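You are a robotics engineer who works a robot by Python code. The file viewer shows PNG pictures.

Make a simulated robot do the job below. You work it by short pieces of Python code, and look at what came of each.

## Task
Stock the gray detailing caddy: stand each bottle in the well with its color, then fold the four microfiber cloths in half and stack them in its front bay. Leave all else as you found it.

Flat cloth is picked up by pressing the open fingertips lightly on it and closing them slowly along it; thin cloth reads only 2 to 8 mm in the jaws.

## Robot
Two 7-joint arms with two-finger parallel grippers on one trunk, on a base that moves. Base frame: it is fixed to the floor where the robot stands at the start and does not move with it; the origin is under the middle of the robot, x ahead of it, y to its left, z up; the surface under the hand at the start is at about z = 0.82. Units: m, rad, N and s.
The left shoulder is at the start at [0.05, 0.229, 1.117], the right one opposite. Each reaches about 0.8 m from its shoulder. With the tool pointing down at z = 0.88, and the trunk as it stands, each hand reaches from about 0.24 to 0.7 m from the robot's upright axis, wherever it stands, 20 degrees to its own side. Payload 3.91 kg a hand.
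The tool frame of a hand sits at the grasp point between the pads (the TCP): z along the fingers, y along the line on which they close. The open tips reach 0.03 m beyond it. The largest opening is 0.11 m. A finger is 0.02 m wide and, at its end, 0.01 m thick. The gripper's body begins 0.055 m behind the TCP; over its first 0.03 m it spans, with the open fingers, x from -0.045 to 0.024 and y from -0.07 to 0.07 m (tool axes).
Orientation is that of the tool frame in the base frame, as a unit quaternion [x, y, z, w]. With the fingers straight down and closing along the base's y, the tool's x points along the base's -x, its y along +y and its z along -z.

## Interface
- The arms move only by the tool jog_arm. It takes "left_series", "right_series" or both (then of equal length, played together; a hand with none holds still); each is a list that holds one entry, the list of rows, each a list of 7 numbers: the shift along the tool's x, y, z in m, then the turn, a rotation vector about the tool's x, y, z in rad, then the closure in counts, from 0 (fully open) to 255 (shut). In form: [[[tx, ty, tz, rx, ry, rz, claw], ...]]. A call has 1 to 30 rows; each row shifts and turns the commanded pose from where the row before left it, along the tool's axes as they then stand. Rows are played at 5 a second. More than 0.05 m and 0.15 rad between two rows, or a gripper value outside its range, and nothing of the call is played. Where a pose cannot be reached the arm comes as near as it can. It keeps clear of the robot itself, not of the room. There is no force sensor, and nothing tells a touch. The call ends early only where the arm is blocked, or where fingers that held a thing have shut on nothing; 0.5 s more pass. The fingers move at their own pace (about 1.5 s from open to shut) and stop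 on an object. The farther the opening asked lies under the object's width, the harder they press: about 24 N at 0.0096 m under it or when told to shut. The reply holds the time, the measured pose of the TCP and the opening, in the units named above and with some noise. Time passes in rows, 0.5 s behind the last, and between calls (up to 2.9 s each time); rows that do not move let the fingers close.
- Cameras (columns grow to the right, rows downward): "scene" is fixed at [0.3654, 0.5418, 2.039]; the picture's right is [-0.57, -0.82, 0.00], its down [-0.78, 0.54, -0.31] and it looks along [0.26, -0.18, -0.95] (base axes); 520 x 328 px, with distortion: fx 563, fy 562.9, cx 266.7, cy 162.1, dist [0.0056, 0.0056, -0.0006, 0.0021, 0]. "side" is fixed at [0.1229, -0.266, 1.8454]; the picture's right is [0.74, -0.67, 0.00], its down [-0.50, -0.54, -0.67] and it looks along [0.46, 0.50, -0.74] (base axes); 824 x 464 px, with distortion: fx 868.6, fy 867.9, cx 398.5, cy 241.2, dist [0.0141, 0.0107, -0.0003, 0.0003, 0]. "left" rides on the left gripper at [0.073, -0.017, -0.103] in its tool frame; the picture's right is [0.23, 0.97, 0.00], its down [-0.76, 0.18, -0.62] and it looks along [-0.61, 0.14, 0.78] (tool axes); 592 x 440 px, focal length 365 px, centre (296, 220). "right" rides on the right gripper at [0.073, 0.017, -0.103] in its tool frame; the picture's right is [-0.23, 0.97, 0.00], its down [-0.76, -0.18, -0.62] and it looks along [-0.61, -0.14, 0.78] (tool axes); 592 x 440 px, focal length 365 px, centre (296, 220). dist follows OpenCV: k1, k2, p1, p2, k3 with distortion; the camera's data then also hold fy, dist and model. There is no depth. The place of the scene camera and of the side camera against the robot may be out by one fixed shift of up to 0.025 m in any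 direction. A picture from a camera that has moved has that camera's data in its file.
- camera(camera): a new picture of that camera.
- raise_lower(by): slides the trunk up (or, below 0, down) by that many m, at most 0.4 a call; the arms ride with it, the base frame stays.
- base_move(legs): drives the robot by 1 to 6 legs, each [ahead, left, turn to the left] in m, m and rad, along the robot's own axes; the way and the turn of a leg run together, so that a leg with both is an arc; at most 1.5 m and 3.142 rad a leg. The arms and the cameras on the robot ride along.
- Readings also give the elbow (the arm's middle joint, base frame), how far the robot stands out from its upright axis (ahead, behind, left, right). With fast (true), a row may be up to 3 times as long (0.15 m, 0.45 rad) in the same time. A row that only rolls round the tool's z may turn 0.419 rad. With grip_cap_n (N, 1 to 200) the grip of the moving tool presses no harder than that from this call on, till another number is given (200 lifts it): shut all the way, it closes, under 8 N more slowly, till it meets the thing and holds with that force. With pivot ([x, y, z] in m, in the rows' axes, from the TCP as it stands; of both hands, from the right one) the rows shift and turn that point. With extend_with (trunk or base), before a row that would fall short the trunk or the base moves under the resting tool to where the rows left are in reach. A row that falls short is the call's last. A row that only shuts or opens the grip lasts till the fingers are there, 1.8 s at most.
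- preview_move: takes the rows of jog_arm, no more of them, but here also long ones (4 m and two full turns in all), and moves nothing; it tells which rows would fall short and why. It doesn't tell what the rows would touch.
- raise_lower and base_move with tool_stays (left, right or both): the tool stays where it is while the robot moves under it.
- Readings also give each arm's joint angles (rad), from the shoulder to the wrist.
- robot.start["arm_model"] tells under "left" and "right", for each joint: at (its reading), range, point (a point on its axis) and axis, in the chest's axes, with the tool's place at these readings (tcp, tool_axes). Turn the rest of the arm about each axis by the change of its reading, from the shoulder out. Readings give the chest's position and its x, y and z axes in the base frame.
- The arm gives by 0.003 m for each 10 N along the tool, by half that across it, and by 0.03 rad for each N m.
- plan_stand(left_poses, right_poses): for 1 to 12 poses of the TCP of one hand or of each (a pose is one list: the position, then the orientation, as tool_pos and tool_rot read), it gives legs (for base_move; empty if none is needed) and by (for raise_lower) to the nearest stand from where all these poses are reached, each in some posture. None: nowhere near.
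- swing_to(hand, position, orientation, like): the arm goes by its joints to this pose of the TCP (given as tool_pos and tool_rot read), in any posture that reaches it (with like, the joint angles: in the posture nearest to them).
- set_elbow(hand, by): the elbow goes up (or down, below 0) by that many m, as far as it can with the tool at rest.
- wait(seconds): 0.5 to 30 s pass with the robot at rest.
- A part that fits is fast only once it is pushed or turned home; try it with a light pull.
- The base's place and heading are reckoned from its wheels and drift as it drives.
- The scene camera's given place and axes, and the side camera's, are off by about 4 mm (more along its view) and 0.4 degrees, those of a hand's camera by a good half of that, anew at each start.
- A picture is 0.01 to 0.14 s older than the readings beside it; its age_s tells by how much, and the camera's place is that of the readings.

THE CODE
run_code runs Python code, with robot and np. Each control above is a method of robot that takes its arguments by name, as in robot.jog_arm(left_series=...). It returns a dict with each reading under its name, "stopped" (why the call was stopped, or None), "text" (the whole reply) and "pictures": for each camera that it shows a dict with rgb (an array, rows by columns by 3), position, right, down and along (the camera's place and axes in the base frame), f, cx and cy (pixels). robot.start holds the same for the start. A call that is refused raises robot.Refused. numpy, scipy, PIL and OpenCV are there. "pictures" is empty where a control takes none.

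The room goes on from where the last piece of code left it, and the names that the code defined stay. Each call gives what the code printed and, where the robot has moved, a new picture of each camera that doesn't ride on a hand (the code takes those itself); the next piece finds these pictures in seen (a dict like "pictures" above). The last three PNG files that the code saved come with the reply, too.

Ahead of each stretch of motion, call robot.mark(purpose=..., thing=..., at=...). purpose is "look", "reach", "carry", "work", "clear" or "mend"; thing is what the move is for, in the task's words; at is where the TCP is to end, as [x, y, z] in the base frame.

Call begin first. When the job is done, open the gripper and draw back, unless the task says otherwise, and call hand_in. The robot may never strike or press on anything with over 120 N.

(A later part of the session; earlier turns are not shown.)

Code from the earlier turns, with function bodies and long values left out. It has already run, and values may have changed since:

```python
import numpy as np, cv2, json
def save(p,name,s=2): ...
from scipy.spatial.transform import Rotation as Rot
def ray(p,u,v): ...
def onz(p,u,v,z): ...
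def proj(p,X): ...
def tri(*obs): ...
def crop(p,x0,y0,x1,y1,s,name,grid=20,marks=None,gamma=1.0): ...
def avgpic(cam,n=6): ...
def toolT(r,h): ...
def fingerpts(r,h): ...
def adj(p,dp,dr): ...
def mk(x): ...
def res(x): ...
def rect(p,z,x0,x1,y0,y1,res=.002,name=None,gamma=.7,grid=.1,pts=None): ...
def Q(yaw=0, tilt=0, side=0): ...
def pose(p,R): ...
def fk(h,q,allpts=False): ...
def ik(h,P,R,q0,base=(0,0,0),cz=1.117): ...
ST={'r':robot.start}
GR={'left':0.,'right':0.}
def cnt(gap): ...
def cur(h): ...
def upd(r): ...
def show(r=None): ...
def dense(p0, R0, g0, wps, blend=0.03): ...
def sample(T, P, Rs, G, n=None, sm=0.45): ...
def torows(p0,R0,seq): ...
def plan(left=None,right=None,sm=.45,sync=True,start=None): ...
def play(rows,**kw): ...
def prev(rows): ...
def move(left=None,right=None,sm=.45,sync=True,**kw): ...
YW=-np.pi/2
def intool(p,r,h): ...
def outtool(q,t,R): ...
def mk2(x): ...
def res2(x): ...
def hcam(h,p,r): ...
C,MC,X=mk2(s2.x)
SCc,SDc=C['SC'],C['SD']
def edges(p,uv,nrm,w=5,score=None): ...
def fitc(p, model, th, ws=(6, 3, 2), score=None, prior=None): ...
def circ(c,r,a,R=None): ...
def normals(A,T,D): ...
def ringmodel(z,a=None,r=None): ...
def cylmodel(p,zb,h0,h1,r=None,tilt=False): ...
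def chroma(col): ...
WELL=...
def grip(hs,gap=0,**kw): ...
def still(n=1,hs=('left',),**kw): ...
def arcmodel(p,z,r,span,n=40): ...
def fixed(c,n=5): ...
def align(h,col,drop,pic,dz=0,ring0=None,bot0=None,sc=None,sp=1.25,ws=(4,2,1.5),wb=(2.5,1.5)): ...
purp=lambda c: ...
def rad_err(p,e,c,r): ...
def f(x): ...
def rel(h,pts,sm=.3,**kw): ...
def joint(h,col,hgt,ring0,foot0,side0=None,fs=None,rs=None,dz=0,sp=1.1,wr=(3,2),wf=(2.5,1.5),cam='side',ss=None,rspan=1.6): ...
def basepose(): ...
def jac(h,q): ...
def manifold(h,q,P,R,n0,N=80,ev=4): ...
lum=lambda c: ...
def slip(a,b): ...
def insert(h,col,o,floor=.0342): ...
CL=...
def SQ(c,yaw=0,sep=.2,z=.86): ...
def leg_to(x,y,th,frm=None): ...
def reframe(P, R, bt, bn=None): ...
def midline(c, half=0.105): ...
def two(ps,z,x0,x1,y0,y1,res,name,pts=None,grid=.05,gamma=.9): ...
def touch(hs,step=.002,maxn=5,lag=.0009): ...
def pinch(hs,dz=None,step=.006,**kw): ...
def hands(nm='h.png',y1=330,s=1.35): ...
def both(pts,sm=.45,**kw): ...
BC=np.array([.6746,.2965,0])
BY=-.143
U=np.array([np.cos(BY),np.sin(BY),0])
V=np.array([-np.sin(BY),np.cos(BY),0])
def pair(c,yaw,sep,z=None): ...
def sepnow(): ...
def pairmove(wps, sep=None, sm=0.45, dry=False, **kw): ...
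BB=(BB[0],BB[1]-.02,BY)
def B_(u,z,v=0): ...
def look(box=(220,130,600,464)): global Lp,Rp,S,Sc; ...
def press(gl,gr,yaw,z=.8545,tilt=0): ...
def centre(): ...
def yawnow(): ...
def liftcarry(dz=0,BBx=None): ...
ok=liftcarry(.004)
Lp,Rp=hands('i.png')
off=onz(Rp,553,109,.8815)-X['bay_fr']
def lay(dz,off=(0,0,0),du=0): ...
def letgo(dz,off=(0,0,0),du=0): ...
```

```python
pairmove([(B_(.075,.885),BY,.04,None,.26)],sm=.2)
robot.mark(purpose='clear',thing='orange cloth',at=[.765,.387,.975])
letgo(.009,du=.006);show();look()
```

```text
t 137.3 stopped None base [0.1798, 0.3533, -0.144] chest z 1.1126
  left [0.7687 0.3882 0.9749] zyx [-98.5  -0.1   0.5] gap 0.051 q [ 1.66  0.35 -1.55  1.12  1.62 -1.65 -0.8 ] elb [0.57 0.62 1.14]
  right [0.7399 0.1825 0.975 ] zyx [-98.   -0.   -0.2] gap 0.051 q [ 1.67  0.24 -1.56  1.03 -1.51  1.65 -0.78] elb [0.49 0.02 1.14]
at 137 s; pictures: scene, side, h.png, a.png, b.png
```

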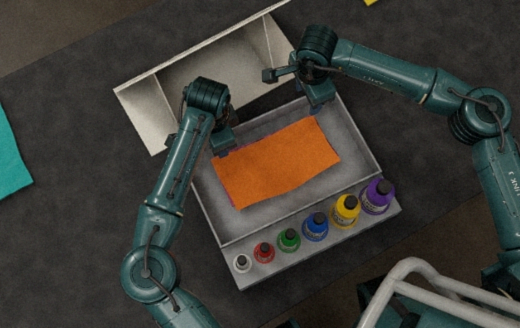

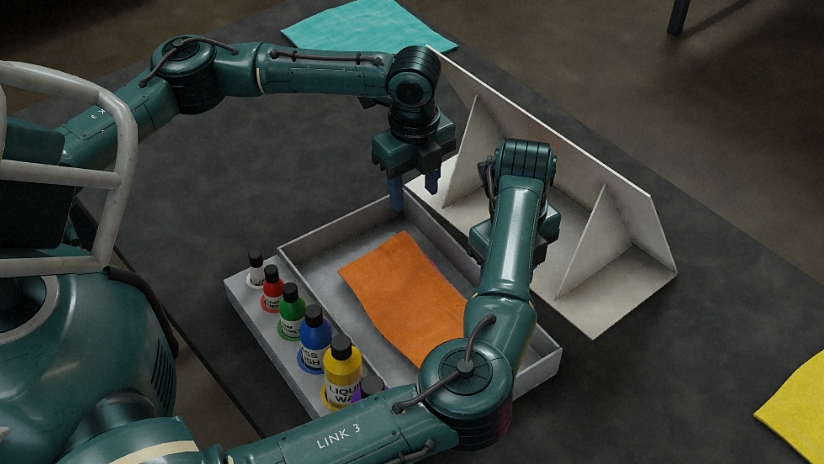

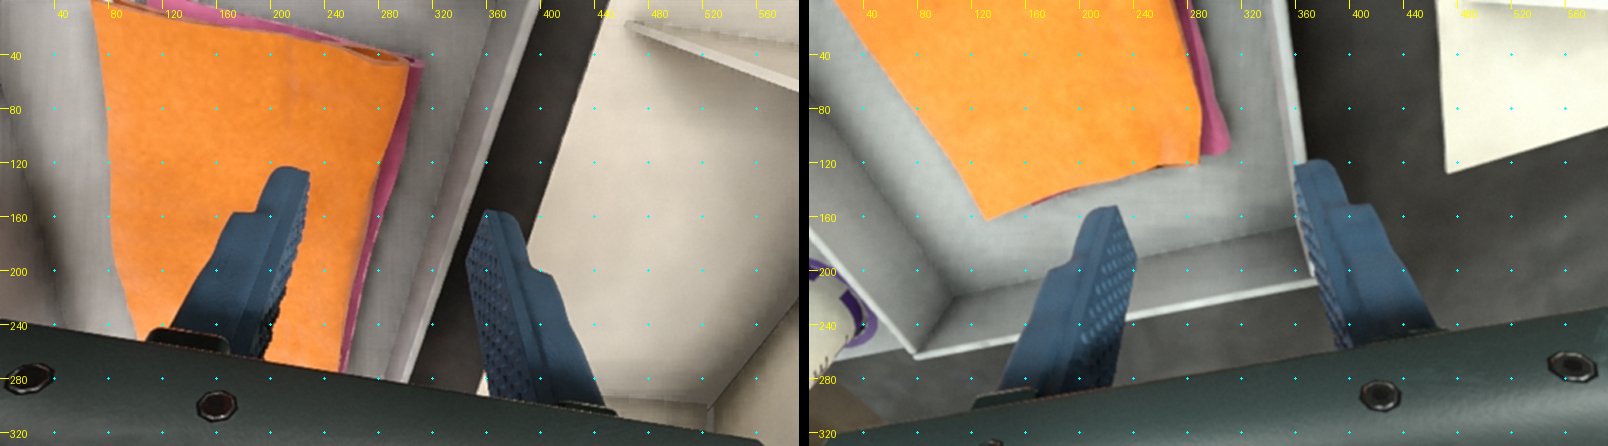

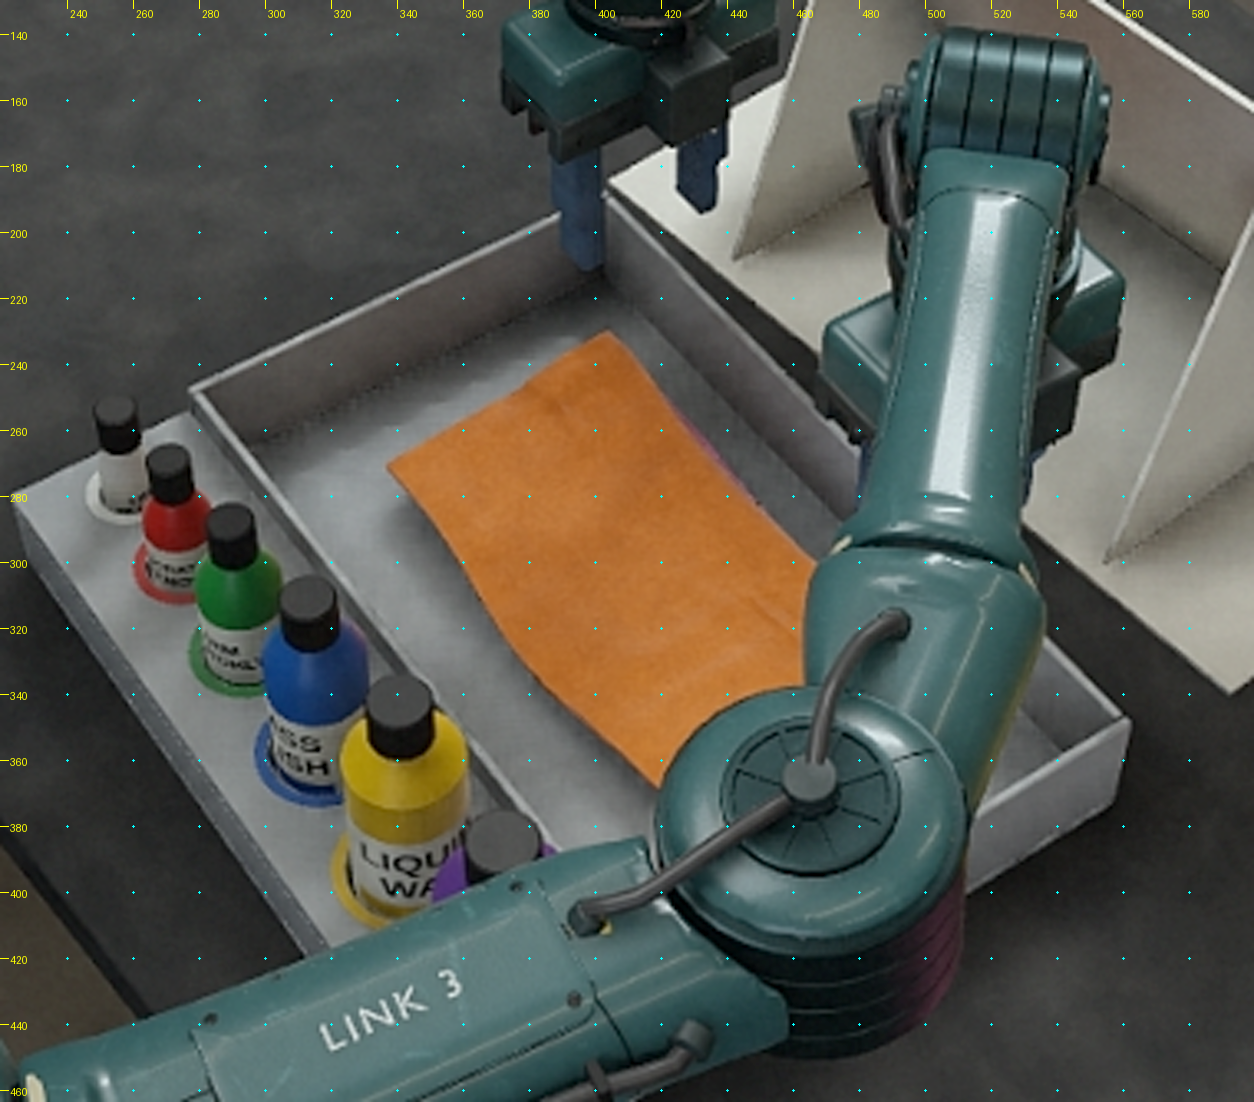

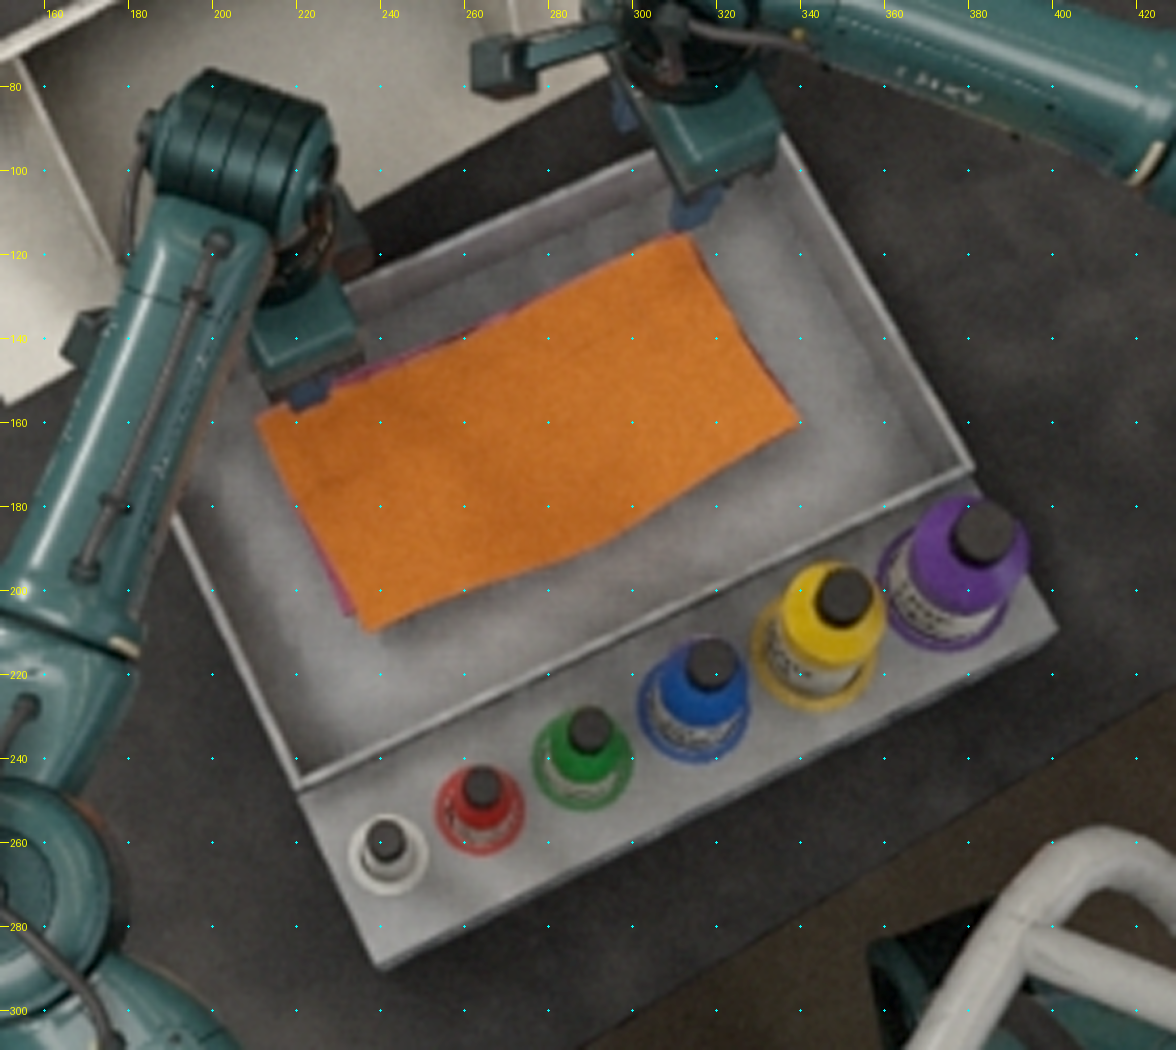

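```python
rect(SDc,0.,-.3,2.6,0.3,3.0,.003,'a.png',grid=.25,gamma=.6)
def probe(x,y,th):
    Rz=Rot.from_euler('z',th);Lq=[];Rq=[]
    for a,b_ in((.6,.2),(.25,.7),(.4,-.1)):
        Lq.append(pose(Rz.apply([a,b_,1.03])+[x,y,0],Rz*Q(-.8)));Rq.append(pose(Rz.apply([a,-b_,1.03])+[x,y,0],Rz*Q(YW)))
    o=robot.plan_stand(left_poses=Lq,right_poses=Rq)
    if o.get('legs') is None: return None
    b=np.array(basepose(),float)
    for l in o['legs']:
        b[:2]+=Rot.from_euler('z',b[2]).apply([l[0],l[1],0])[:2];b[2]+=l[2]
    return b.round(2),o['by']
for w in ((.1,1.0,-.3),(.15,1.35,-.7),(.45,1.52,-1.2),(.75,1.5,-1.55),(1.05,1.44,-1.65),(.05,-.3,.3),(.1,-.7,.7),(.4,-.86,1.2),(.7,-.86,1.45),(.98,-.82,1.47)):
    print(w,probe(*w))
```

```text
(0.1, 1.0, -0.3) (array([ 0.18,  0.88, -0.14]), 0.1)
(0.15, 1.35, -0.7) (array([ 0.16,  1.27, -0.67]), 0.1)
(0.45, 1.52, -1.2) (array([ 0.49,  1.45, -1.19]), 0.1)
(0.75, 1.5, -1.55) (array([ 0.8 ,  1.48, -1.72]), 0.1)
(1.05, 1.44, -1.65) (array([ 1.02,  1.44, -1.72]), 0.1)
(0.05, -0.3, 0.3) (array([ 0.09, -0.24,  0.38]), 0.1)
(0.1, -0.7, 0.7) (array([ 0.11, -0.62,  0.38]), 0.1)
(0.4, -0.86, 1.2) (array([ 0.46, -0.82,  1.43]), 0.1)
(0.7, -0.86, 1.45) (array([ 0.7 , -0.78,  1.43]), 0.1)
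(0.98, -0.82, 1.47) (array([ 0.99, -0.83,  1.43]), 0.1)
at 137 s; pictures: scene, side, a.png
```

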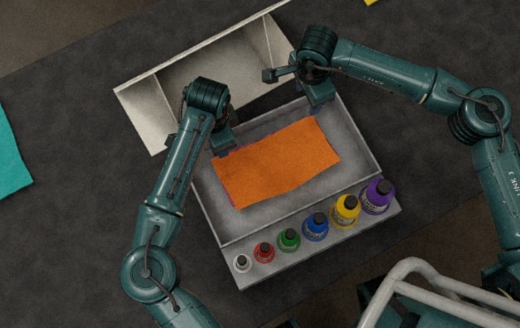

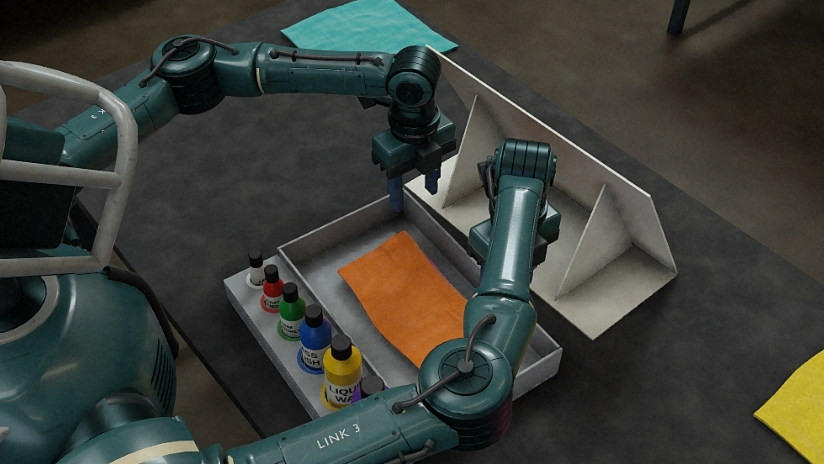

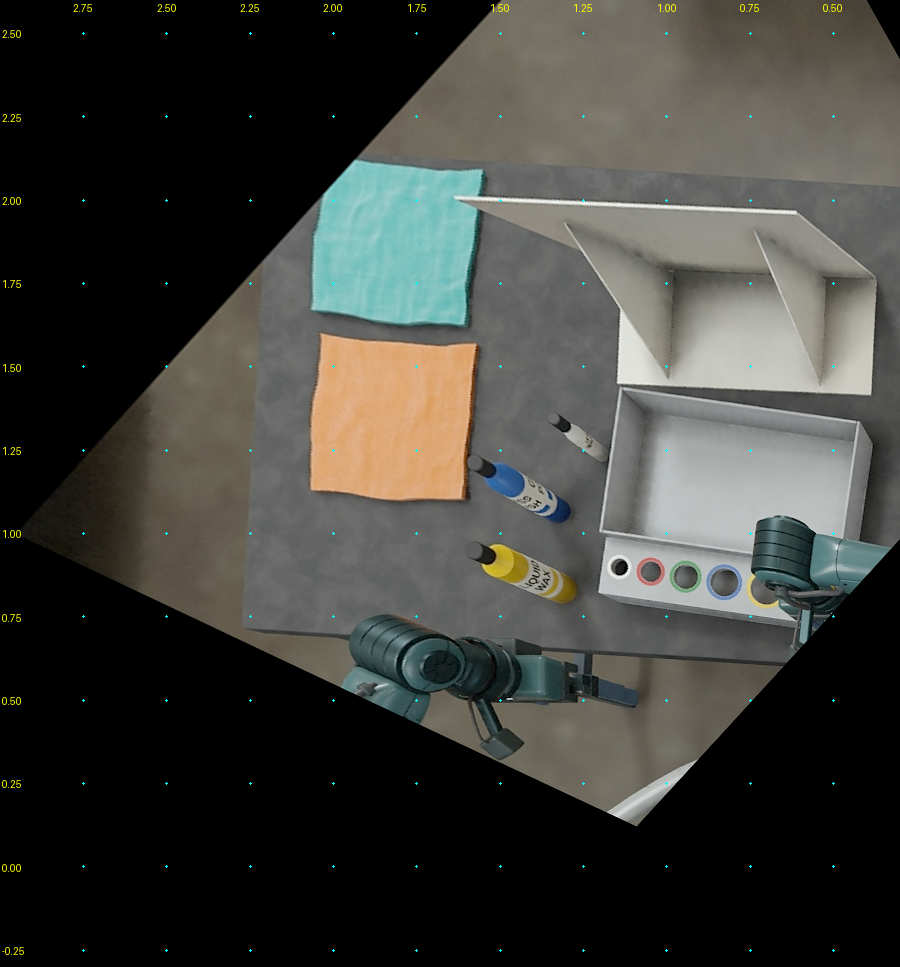

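```python
for z in(.35,.45,.55): print('knee',z,onz(SDc,203,415,z)[:2]-[.2456,.791],onz(SDc,132,315,z)[:2]-[.2456,.791])
print('leg foot',onz(SDc,138,373,0))
tc=CL['teal'];tc[2]=tc[1]+tc[3]-tc[0]
tcs=[tc[1],tc[2],tc[3],tc[0]]
gl,gr,yaw=midline(tcs,.103);print(gl,gr,yaw)
W=[(.05,1.14,-.144),(.51,1.53,-1.60),(1.07,1.445,-1.60)]
def legs_for(W):
    b=basepose();out=[]
    for w in W: out.append(leg_to(*w,frm=b));b=w
    return out
def clearance(legs,obst,b=None):
    b=np.array(b if b is not None else basepose(),float);m=[9]*len(obst);H=[]
    pts=np.array([[.29,.17],[.29,-.17],[.29,0],[.15,.25],[.15,-.25]])
    for l in legs:
        for i in range(50):
            Rz=Rot.from_euler('z',b[2]+l[2]/100).as_matrix()[:2,:2];b[:2]+=Rz@np.array(l[:2])/50;b[2]+=l[2]/50
            P=pts@Rz.T+b[:2];m=[min(a,np.linalg.norm(P-o,axis=1).min()) for a,o in zip(m,obst)]
            if i%12==0:H.append((b[:2]+Rz@[.58,0]).round(2))
    return np.round(m,3),b,np.array(H).T
lg=legs_for(W);print(lg,clearance(lg,[(.495,1.08),(1.2,1.04)]))
for h,g in(('left',gl),('right',gr)):
    for z in(.855,.975): print(h,ik(h,[g[0],g[1],z],Q(YW+yaw),np.array(ST['r'][h+'_joint angles']),W[-1]))
```

```text
knee 0.35 [ 0.2188 -0.1272] [0.2452 0.1845]
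knee 0.45 [ 0.1967 -0.1895] [0.2213 0.1012]
knee 0.55 [ 0.1746 -0.2518] [0.1975 0.0179]
leg foot [0.4894 1.0947 0.    ]
[1.1969 0.8638 0.829 ] [0.9922 0.8869 0.829 ] -1.683087435164047
[[-0.24135025092832896, 0.7599309089495128, 0.0], [-0.0029259012610706042, 0.6598274106554713, -1.4560000000000002], [0.06861202376980613, 0.5622431770988525, 0.0]] (array([0.101, 0.114]), array([ 1.07 ,  1.445, -1.6  ]), array([[0.75, 0.72, 0.69, 0.66, 0.63, 0.62, 0.61, 0.59, 0.55, 0.51, 0.5 , 0.64, 0.77, 0.91, 1.04],
       [0.29, 0.47, 0.66, 0.85, 1.04, 1.06, 1.02, 0.98, 0.96, 0.95, 0.95, 0.93, 0.91, 0.89, 0.87]]))
left (array([ 1.4648,  0.3878, -1.6271,  1.1139,  1.5246, -1.4412, -0.9216]), np.float64(2.2643395774831753e-07), np.float64(6.231283630033655e-07))
left (array([ 1.6518,  0.3967, -1.5525,  1.1323,  1.6173, -1.6475, -0.9154]), np.float64(8.87900710448015e-08), np.float64(3.612798686686423e-07))
right (array([ 1.471 ,  0.2217, -1.6459,  1.0943, -1.6132,  1.4402, -0.6086]), np.float64(3.2786241771090163e-07), np.float64(1.3438588431405385e-06))
right (array([ 1.6614,  0.2307, -1.5648,  1.113 , -1.5033,  1.6337, -0.603 ]), np.float64(3.0029421118769316e-07), np.float64(8.03537028991515e-07))
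at 137 s; pictures: none, as the robot has not moved
```

```python
robot.mark(purpose='reach',thing='teal cloth',at=[float(gl[0]),float(gl[1]),.856])
r=upd(robot.base_move(legs=lg));show()
if not r['stopped']:
    c=(gl+gr)/2;c[2]=.965
    pairmove([(c,yaw,.15,.05)],sep=.206);show()
    Lp,Rp=hands()
    two([Lp,Rp],.830,.90,1.29,.69,1.07,.00055,'a.png',pts=[cur('left')[0],cur('right')[0]])
```

```text
t 155.1 stopped None base [1.069, 1.4416, -1.589] chest z 1.1126
  left [1.1798 0.8631 0.9747] zyx [178.9  -0.1   0.5] gap 0.051 q [ 1.66  0.35 -1.55  1.12  1.62 -1.65 -0.8 ] elb [1.38 1.09 1.14]
  right [0.9719 0.865  0.9749] zyx [179.4  -0.1  -0.1] gap 0.051 q [ 1.67  0.24 -1.56  1.03 -1.51  1.65 -0.78] elb [0.78 1.09 1.14]
t 156.2 stopped None base [1.0687, 1.4417, -1.589] chest z 1.1126
  left [1.196  0.8638 0.9654] zyx [173.7   0.1   0.1] gap 0.051 q [ 1.64  0.39 -1.55  1.14  1.61 -1.64 -0.91] elb [1.39 1.09 1.13]
  right [0.9917 0.8869 0.9648] zyx [173.3  -0.1   0. ] gap 0.051 q [ 1.65  0.26 -1.57  1.15 -1.51  1.62 -0.57] elb [0.77 1.09 1.14]
at 156 s; pictures: scene, side, h.png, a.png
```

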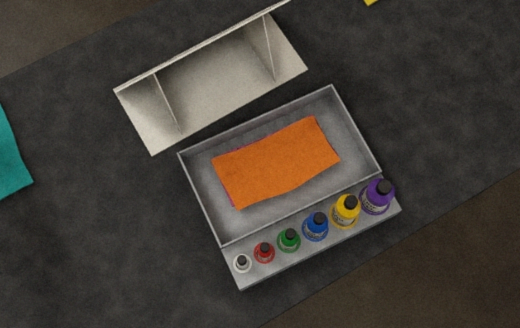

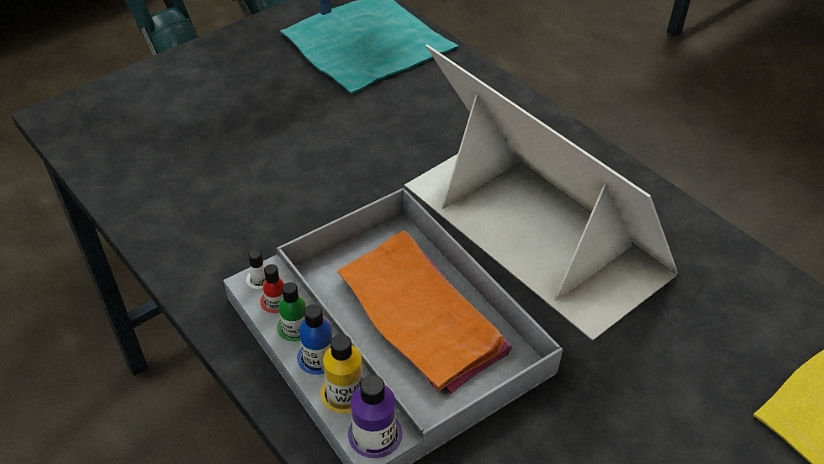

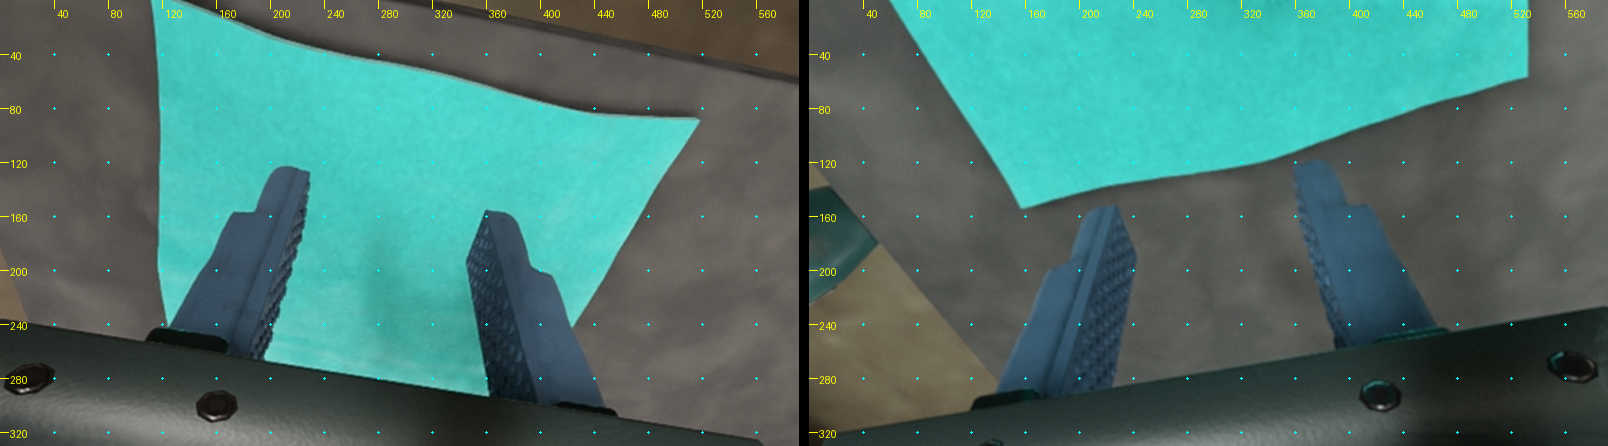

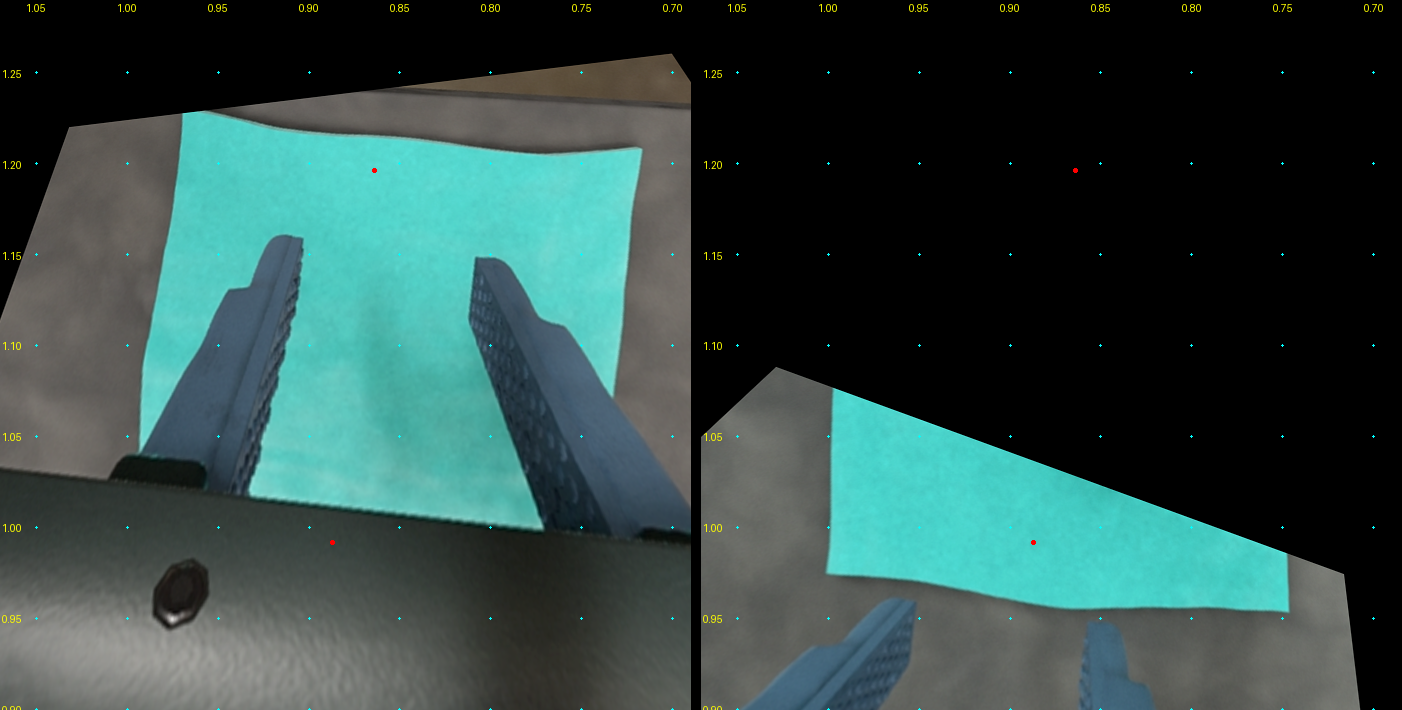

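```python
print('odometry offset',onz(Rp,156.5,154,.83)-tc[1],onz(Rp,532,56,.83)-tc[0],onz(Lp,518,88,.83)-tc[3])
if press((1.1895,.850),(.9825,.875),-np.pi/2-.12,z=.854):
    robot.mark(purpose='work',thing='teal cloth',at=[1.1895,.85,.855])
    pinch(['left','right'],step=.006);show();Lp,Rp=hands()
```

```text
odometry offset [-0.0045 -0.0158  0.001 ] [ 0.0001 -0.0156  0.0009] [-0.0007 -0.0161  0.001 ]
{'left': (array([1.1896, 0.8504, 0.8549]), np.float64(0.0009)), 'right': (array([0.9831, 0.8752, 0.8562]), np.float64(0.0022))}
{'left': (array([1.1896, 0.8504, 0.8545]), np.float64(0.0023)), 'right': (array([0.9833, 0.8754, 0.8562]), np.float64(0.0022))}
t 162.6 stopped None base [1.0687, 1.4416, -1.589] chest z 1.1146
  left [1.189  0.851  0.8546] zyx [173.1  -0.1   0. ] gap 0.0111 q [ 1.46  0.32 -1.6   1.02  1.52 -1.46 -0.98] elb [1.37 1.09 1.08]
  right [0.9833 0.8757 0.8561] zyx [173.3   0.5   0.4] gap 0.0111 q [ 1.48  0.24 -1.64  1.08 -1.61  1.44 -0.63] elb [0.78 1.09 1.08]
at 163 s; pictures: scene, side, h.png
```

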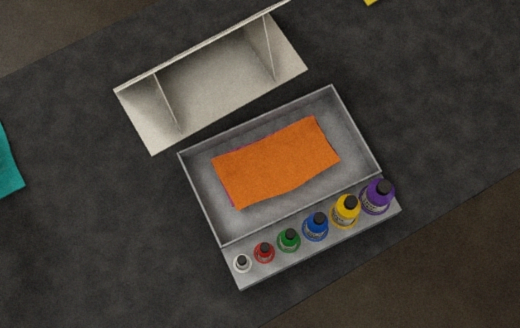

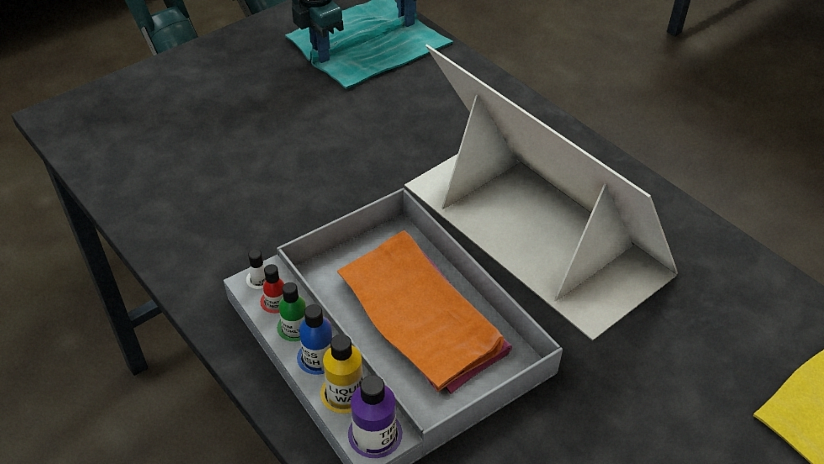

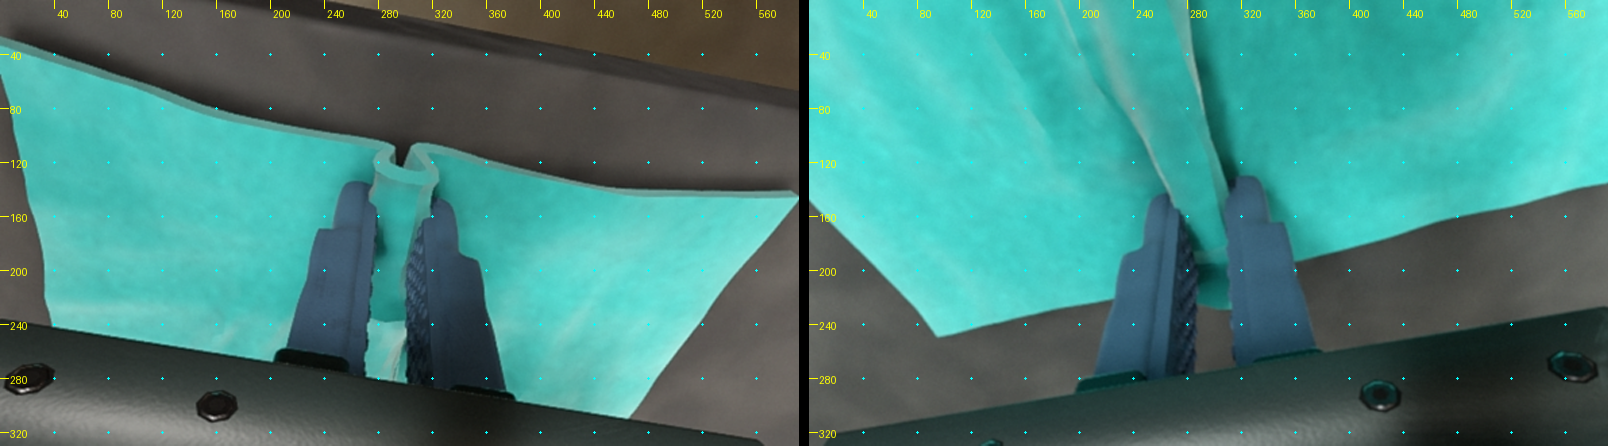

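```python
robot.mark(purpose='carry',thing='teal cloth',at=[*map(float,(BC+.072*U+.103*V)[:2]),.895])
ok=liftcarry(.01);Lp,Rp=hands('i.png');print(ok)
S=fixed('side',3);crop(S,200,0,520,160,4,'a.png',gamma=.8)
```

```text
t 166.3 stopped None base [1.0687, 1.4417, -1.589] chest z 1.1127
  left [1.1855 1.0115 1.0577] zyx [178.9   0.2  -0.2] gap 0.0108 q [ 1.8   0.61 -1.43  1.78  1.82 -1.8  -0.36] elb [1.45 1.13 1.18]
  right [0.978  1.014  1.0592] zyx [178.6  -0.2  -0.5] gap 0.0108 q [ 1.8   0.48 -1.43  1.71 -1.32  1.79 -0.29] elb [0.71 1.12 1.18]
True
at 167 s; pictures: scene, side, i.png, a.png
```

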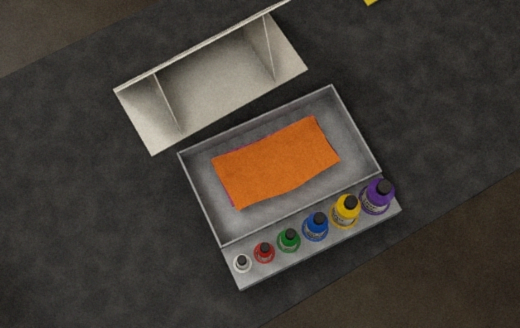

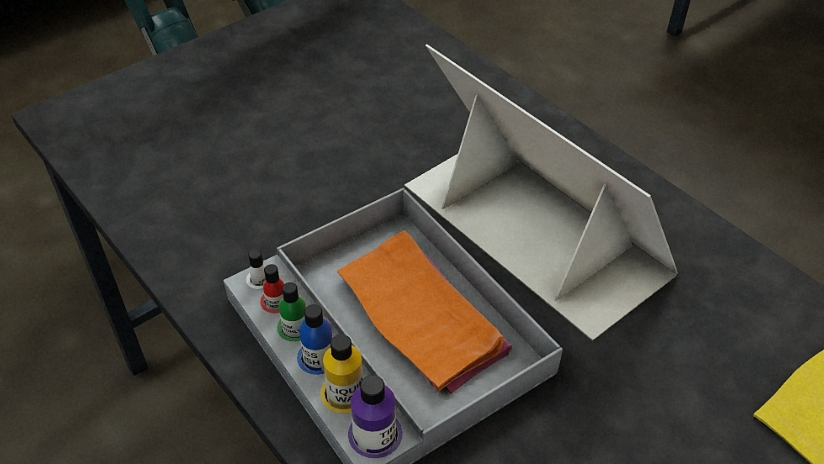

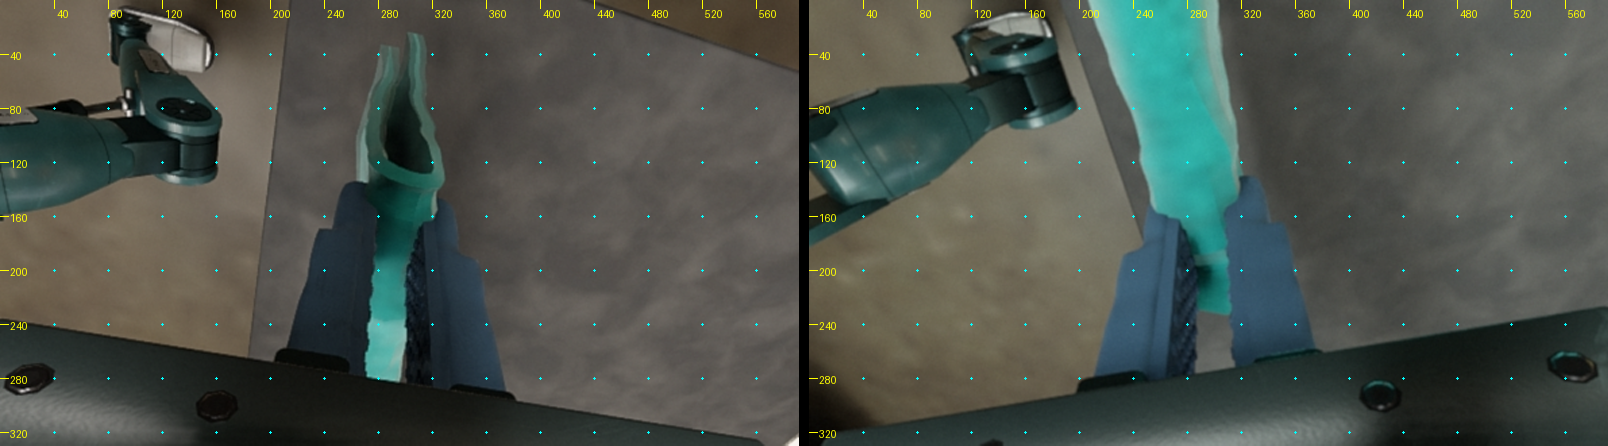

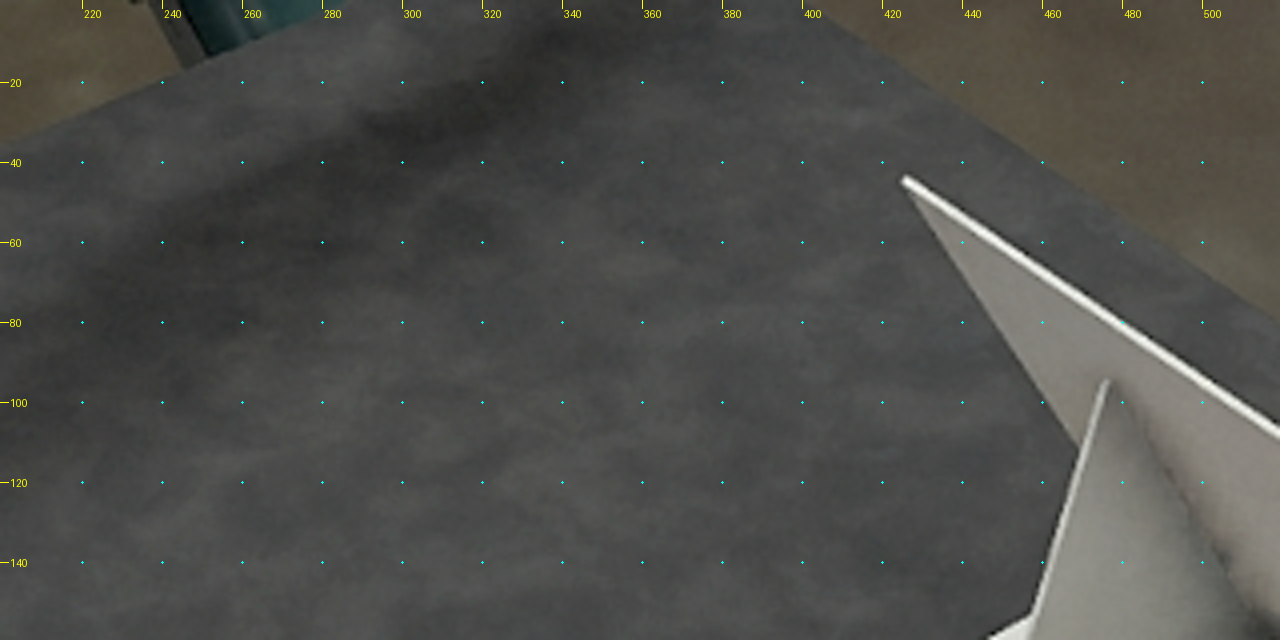

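```python
lg=legs_for([(.51,1.52,-1.60),(.06,1.14,-.144),(.205,.76,BY),BB]);print(clearance(lg,[(.49,1.08)]))
r=upd(robot.base_move(legs=lg));show();look()
```

```text
(array([0.044]), array([ 0.1797,  0.3477, -0.143 ]), array([[1.05, 0.91, 0.78, 0.64, 0.5 , 0.49, 0.54, 0.58, 0.61, 0.63, 0.64, 0.67, 0.71, 0.74, 0.78, 0.78, 0.77, 0.77, 0.76, 0.75],
       [0.86, 0.88, 0.9 , 0.92, 0.94, 0.94, 0.95, 0.97, 1.  , 1.04, 1.05, 0.96, 0.87, 0.78, 0.68, 0.67, 0.57, 0.47, 0.37, 0.27]]))
t 185.4 stopped None base [0.1818, 0.3574, -0.138] chest z 1.1129
  left [0.6249 0.4198 1.0574] zyx [-98.2  -0.2   0. ] gap 0.0054 q [ 1.8   0.62 -1.42  1.78  1.82 -1.8  -0.36] elb [0.54 0.7  1.17]
  right [0.5975 0.2142 1.0591] zyx [-98.1  -0.4  -0.5] gap 0.0054 q [ 1.8   0.48 -1.43  1.71 -1.32  1.79 -0.3 ] elb [ 0.46 -0.04  1.18]
at 186 s; pictures: scene, side, h.png, a.png, b.png
```

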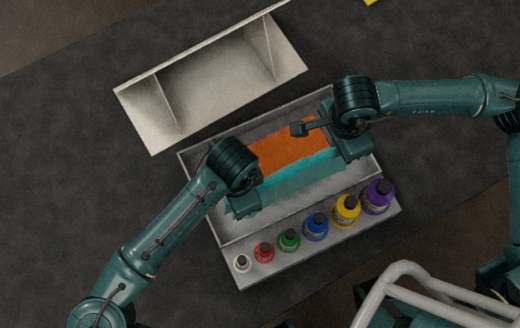

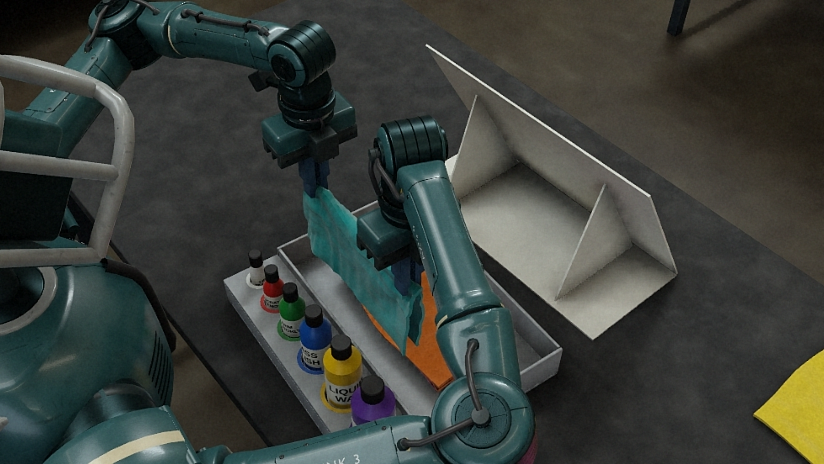

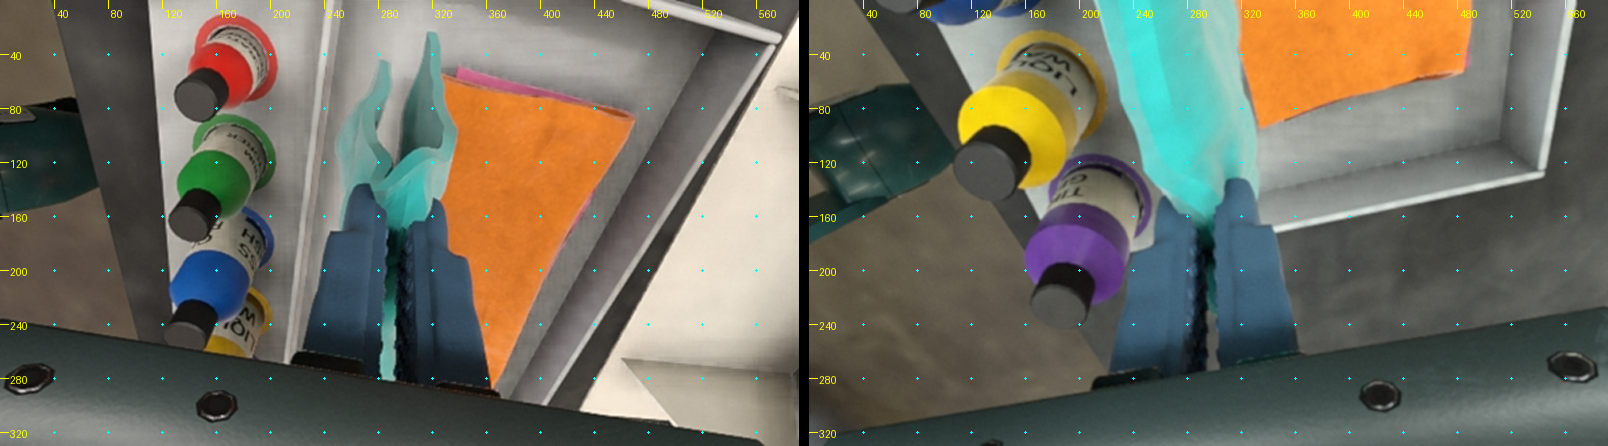

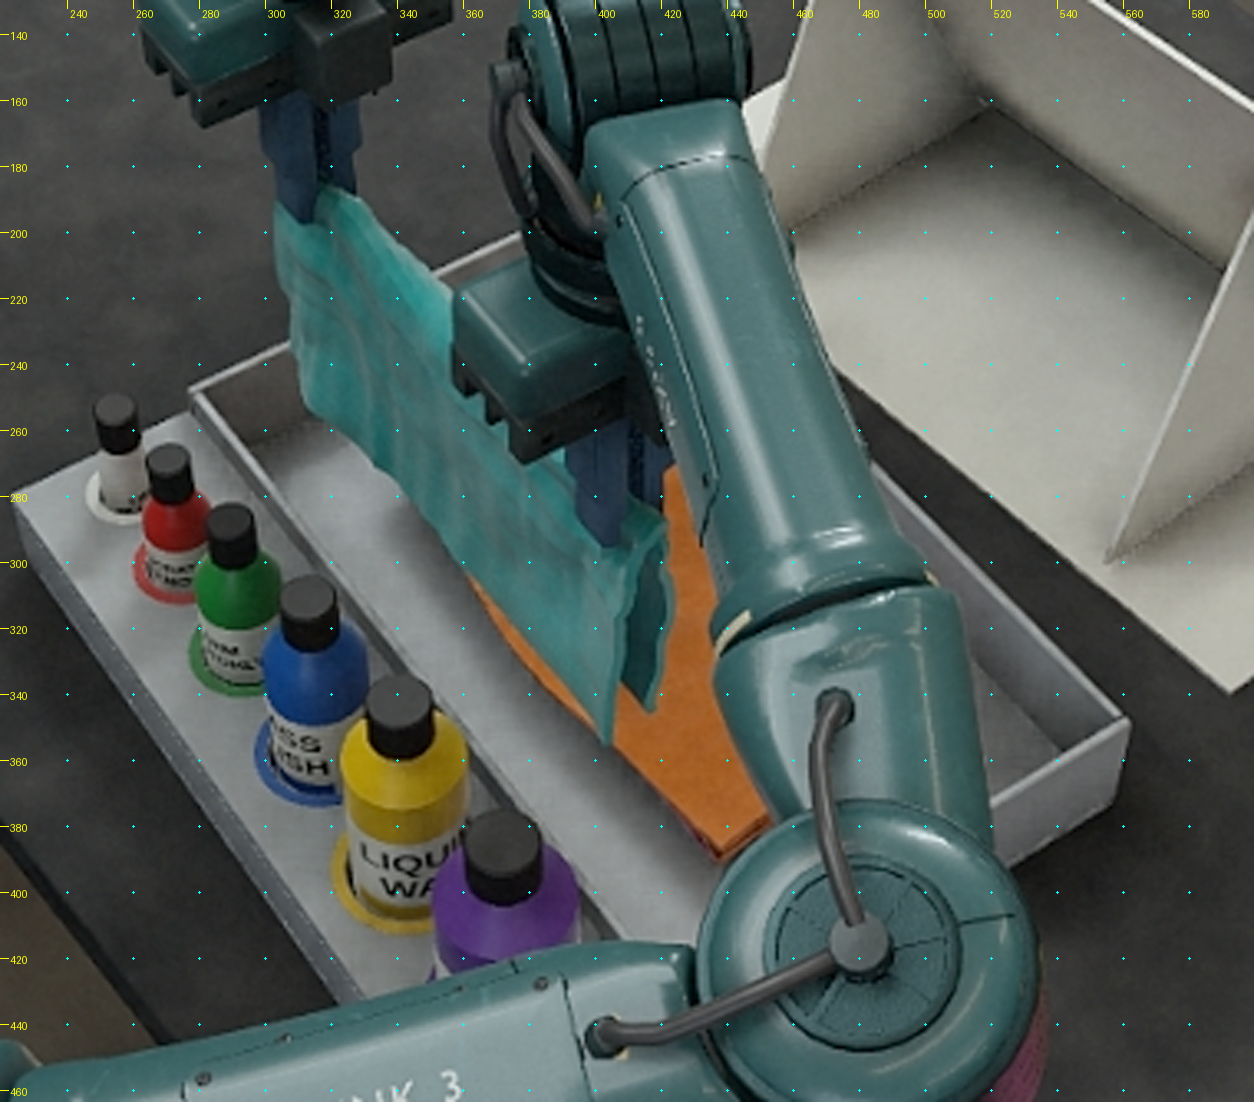

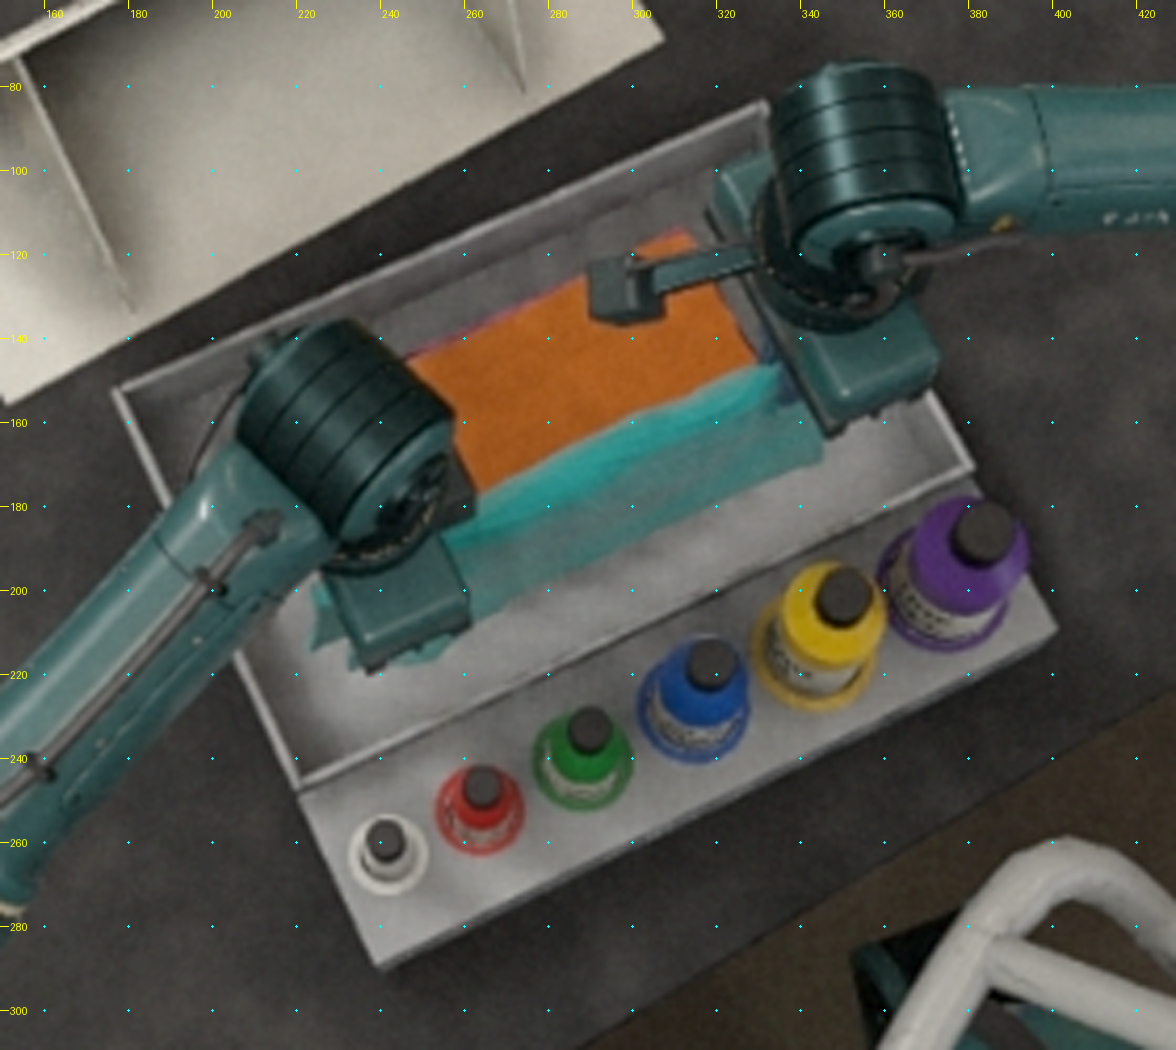

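```python
print('stack top',tri((SDc,337.5,271.5),(SCc,238,209.7)),tri((SDc,403,230),(SCc,210.7,159)))
o1=onz(Rp,543.5,129,.8815)-X['bay_fr'];o2=onz(Lp,578,27,.8835)-X['bay_fl'];print(o1,o2)
off=(o1+o2)/2-[.001,0,0];print(off)
lay(.019,off,du=.008);show();look()
```

```text
stack top (array([0.6415, 0.424 , 0.8498]), [0.0003, 0.0003]) (array([0.7662, 0.4127, 0.8613]), [0.0018, 0.0018])
[ 0.0028 -0.0047 -0.0001] [ 0.0015 -0.0075  0.0022]
[ 0.0012 -0.0061  0.0011]
t 190.3 stopped None base [0.1818, 0.3572, -0.138] chest z 1.113
  left [0.7633 0.3823 0.8955] zyx [-98.3   0.2 -14.7] gap 0.0054 q [ 1.51  0.16 -1.56  0.75  1.66 -1.74 -0.98] elb [0.57 0.56 1.09]
  right [0.7337 0.1773 0.896 ] zyx [-98.3  -0.2 -14.6] gap 0.0054 q [ 1.53  0.14 -1.63  0.74 -1.4   1.71 -0.96] elb [0.5  0.06 1.1 ]
at 190 s; pictures: scene, side, h.png, a.png, b.png
```

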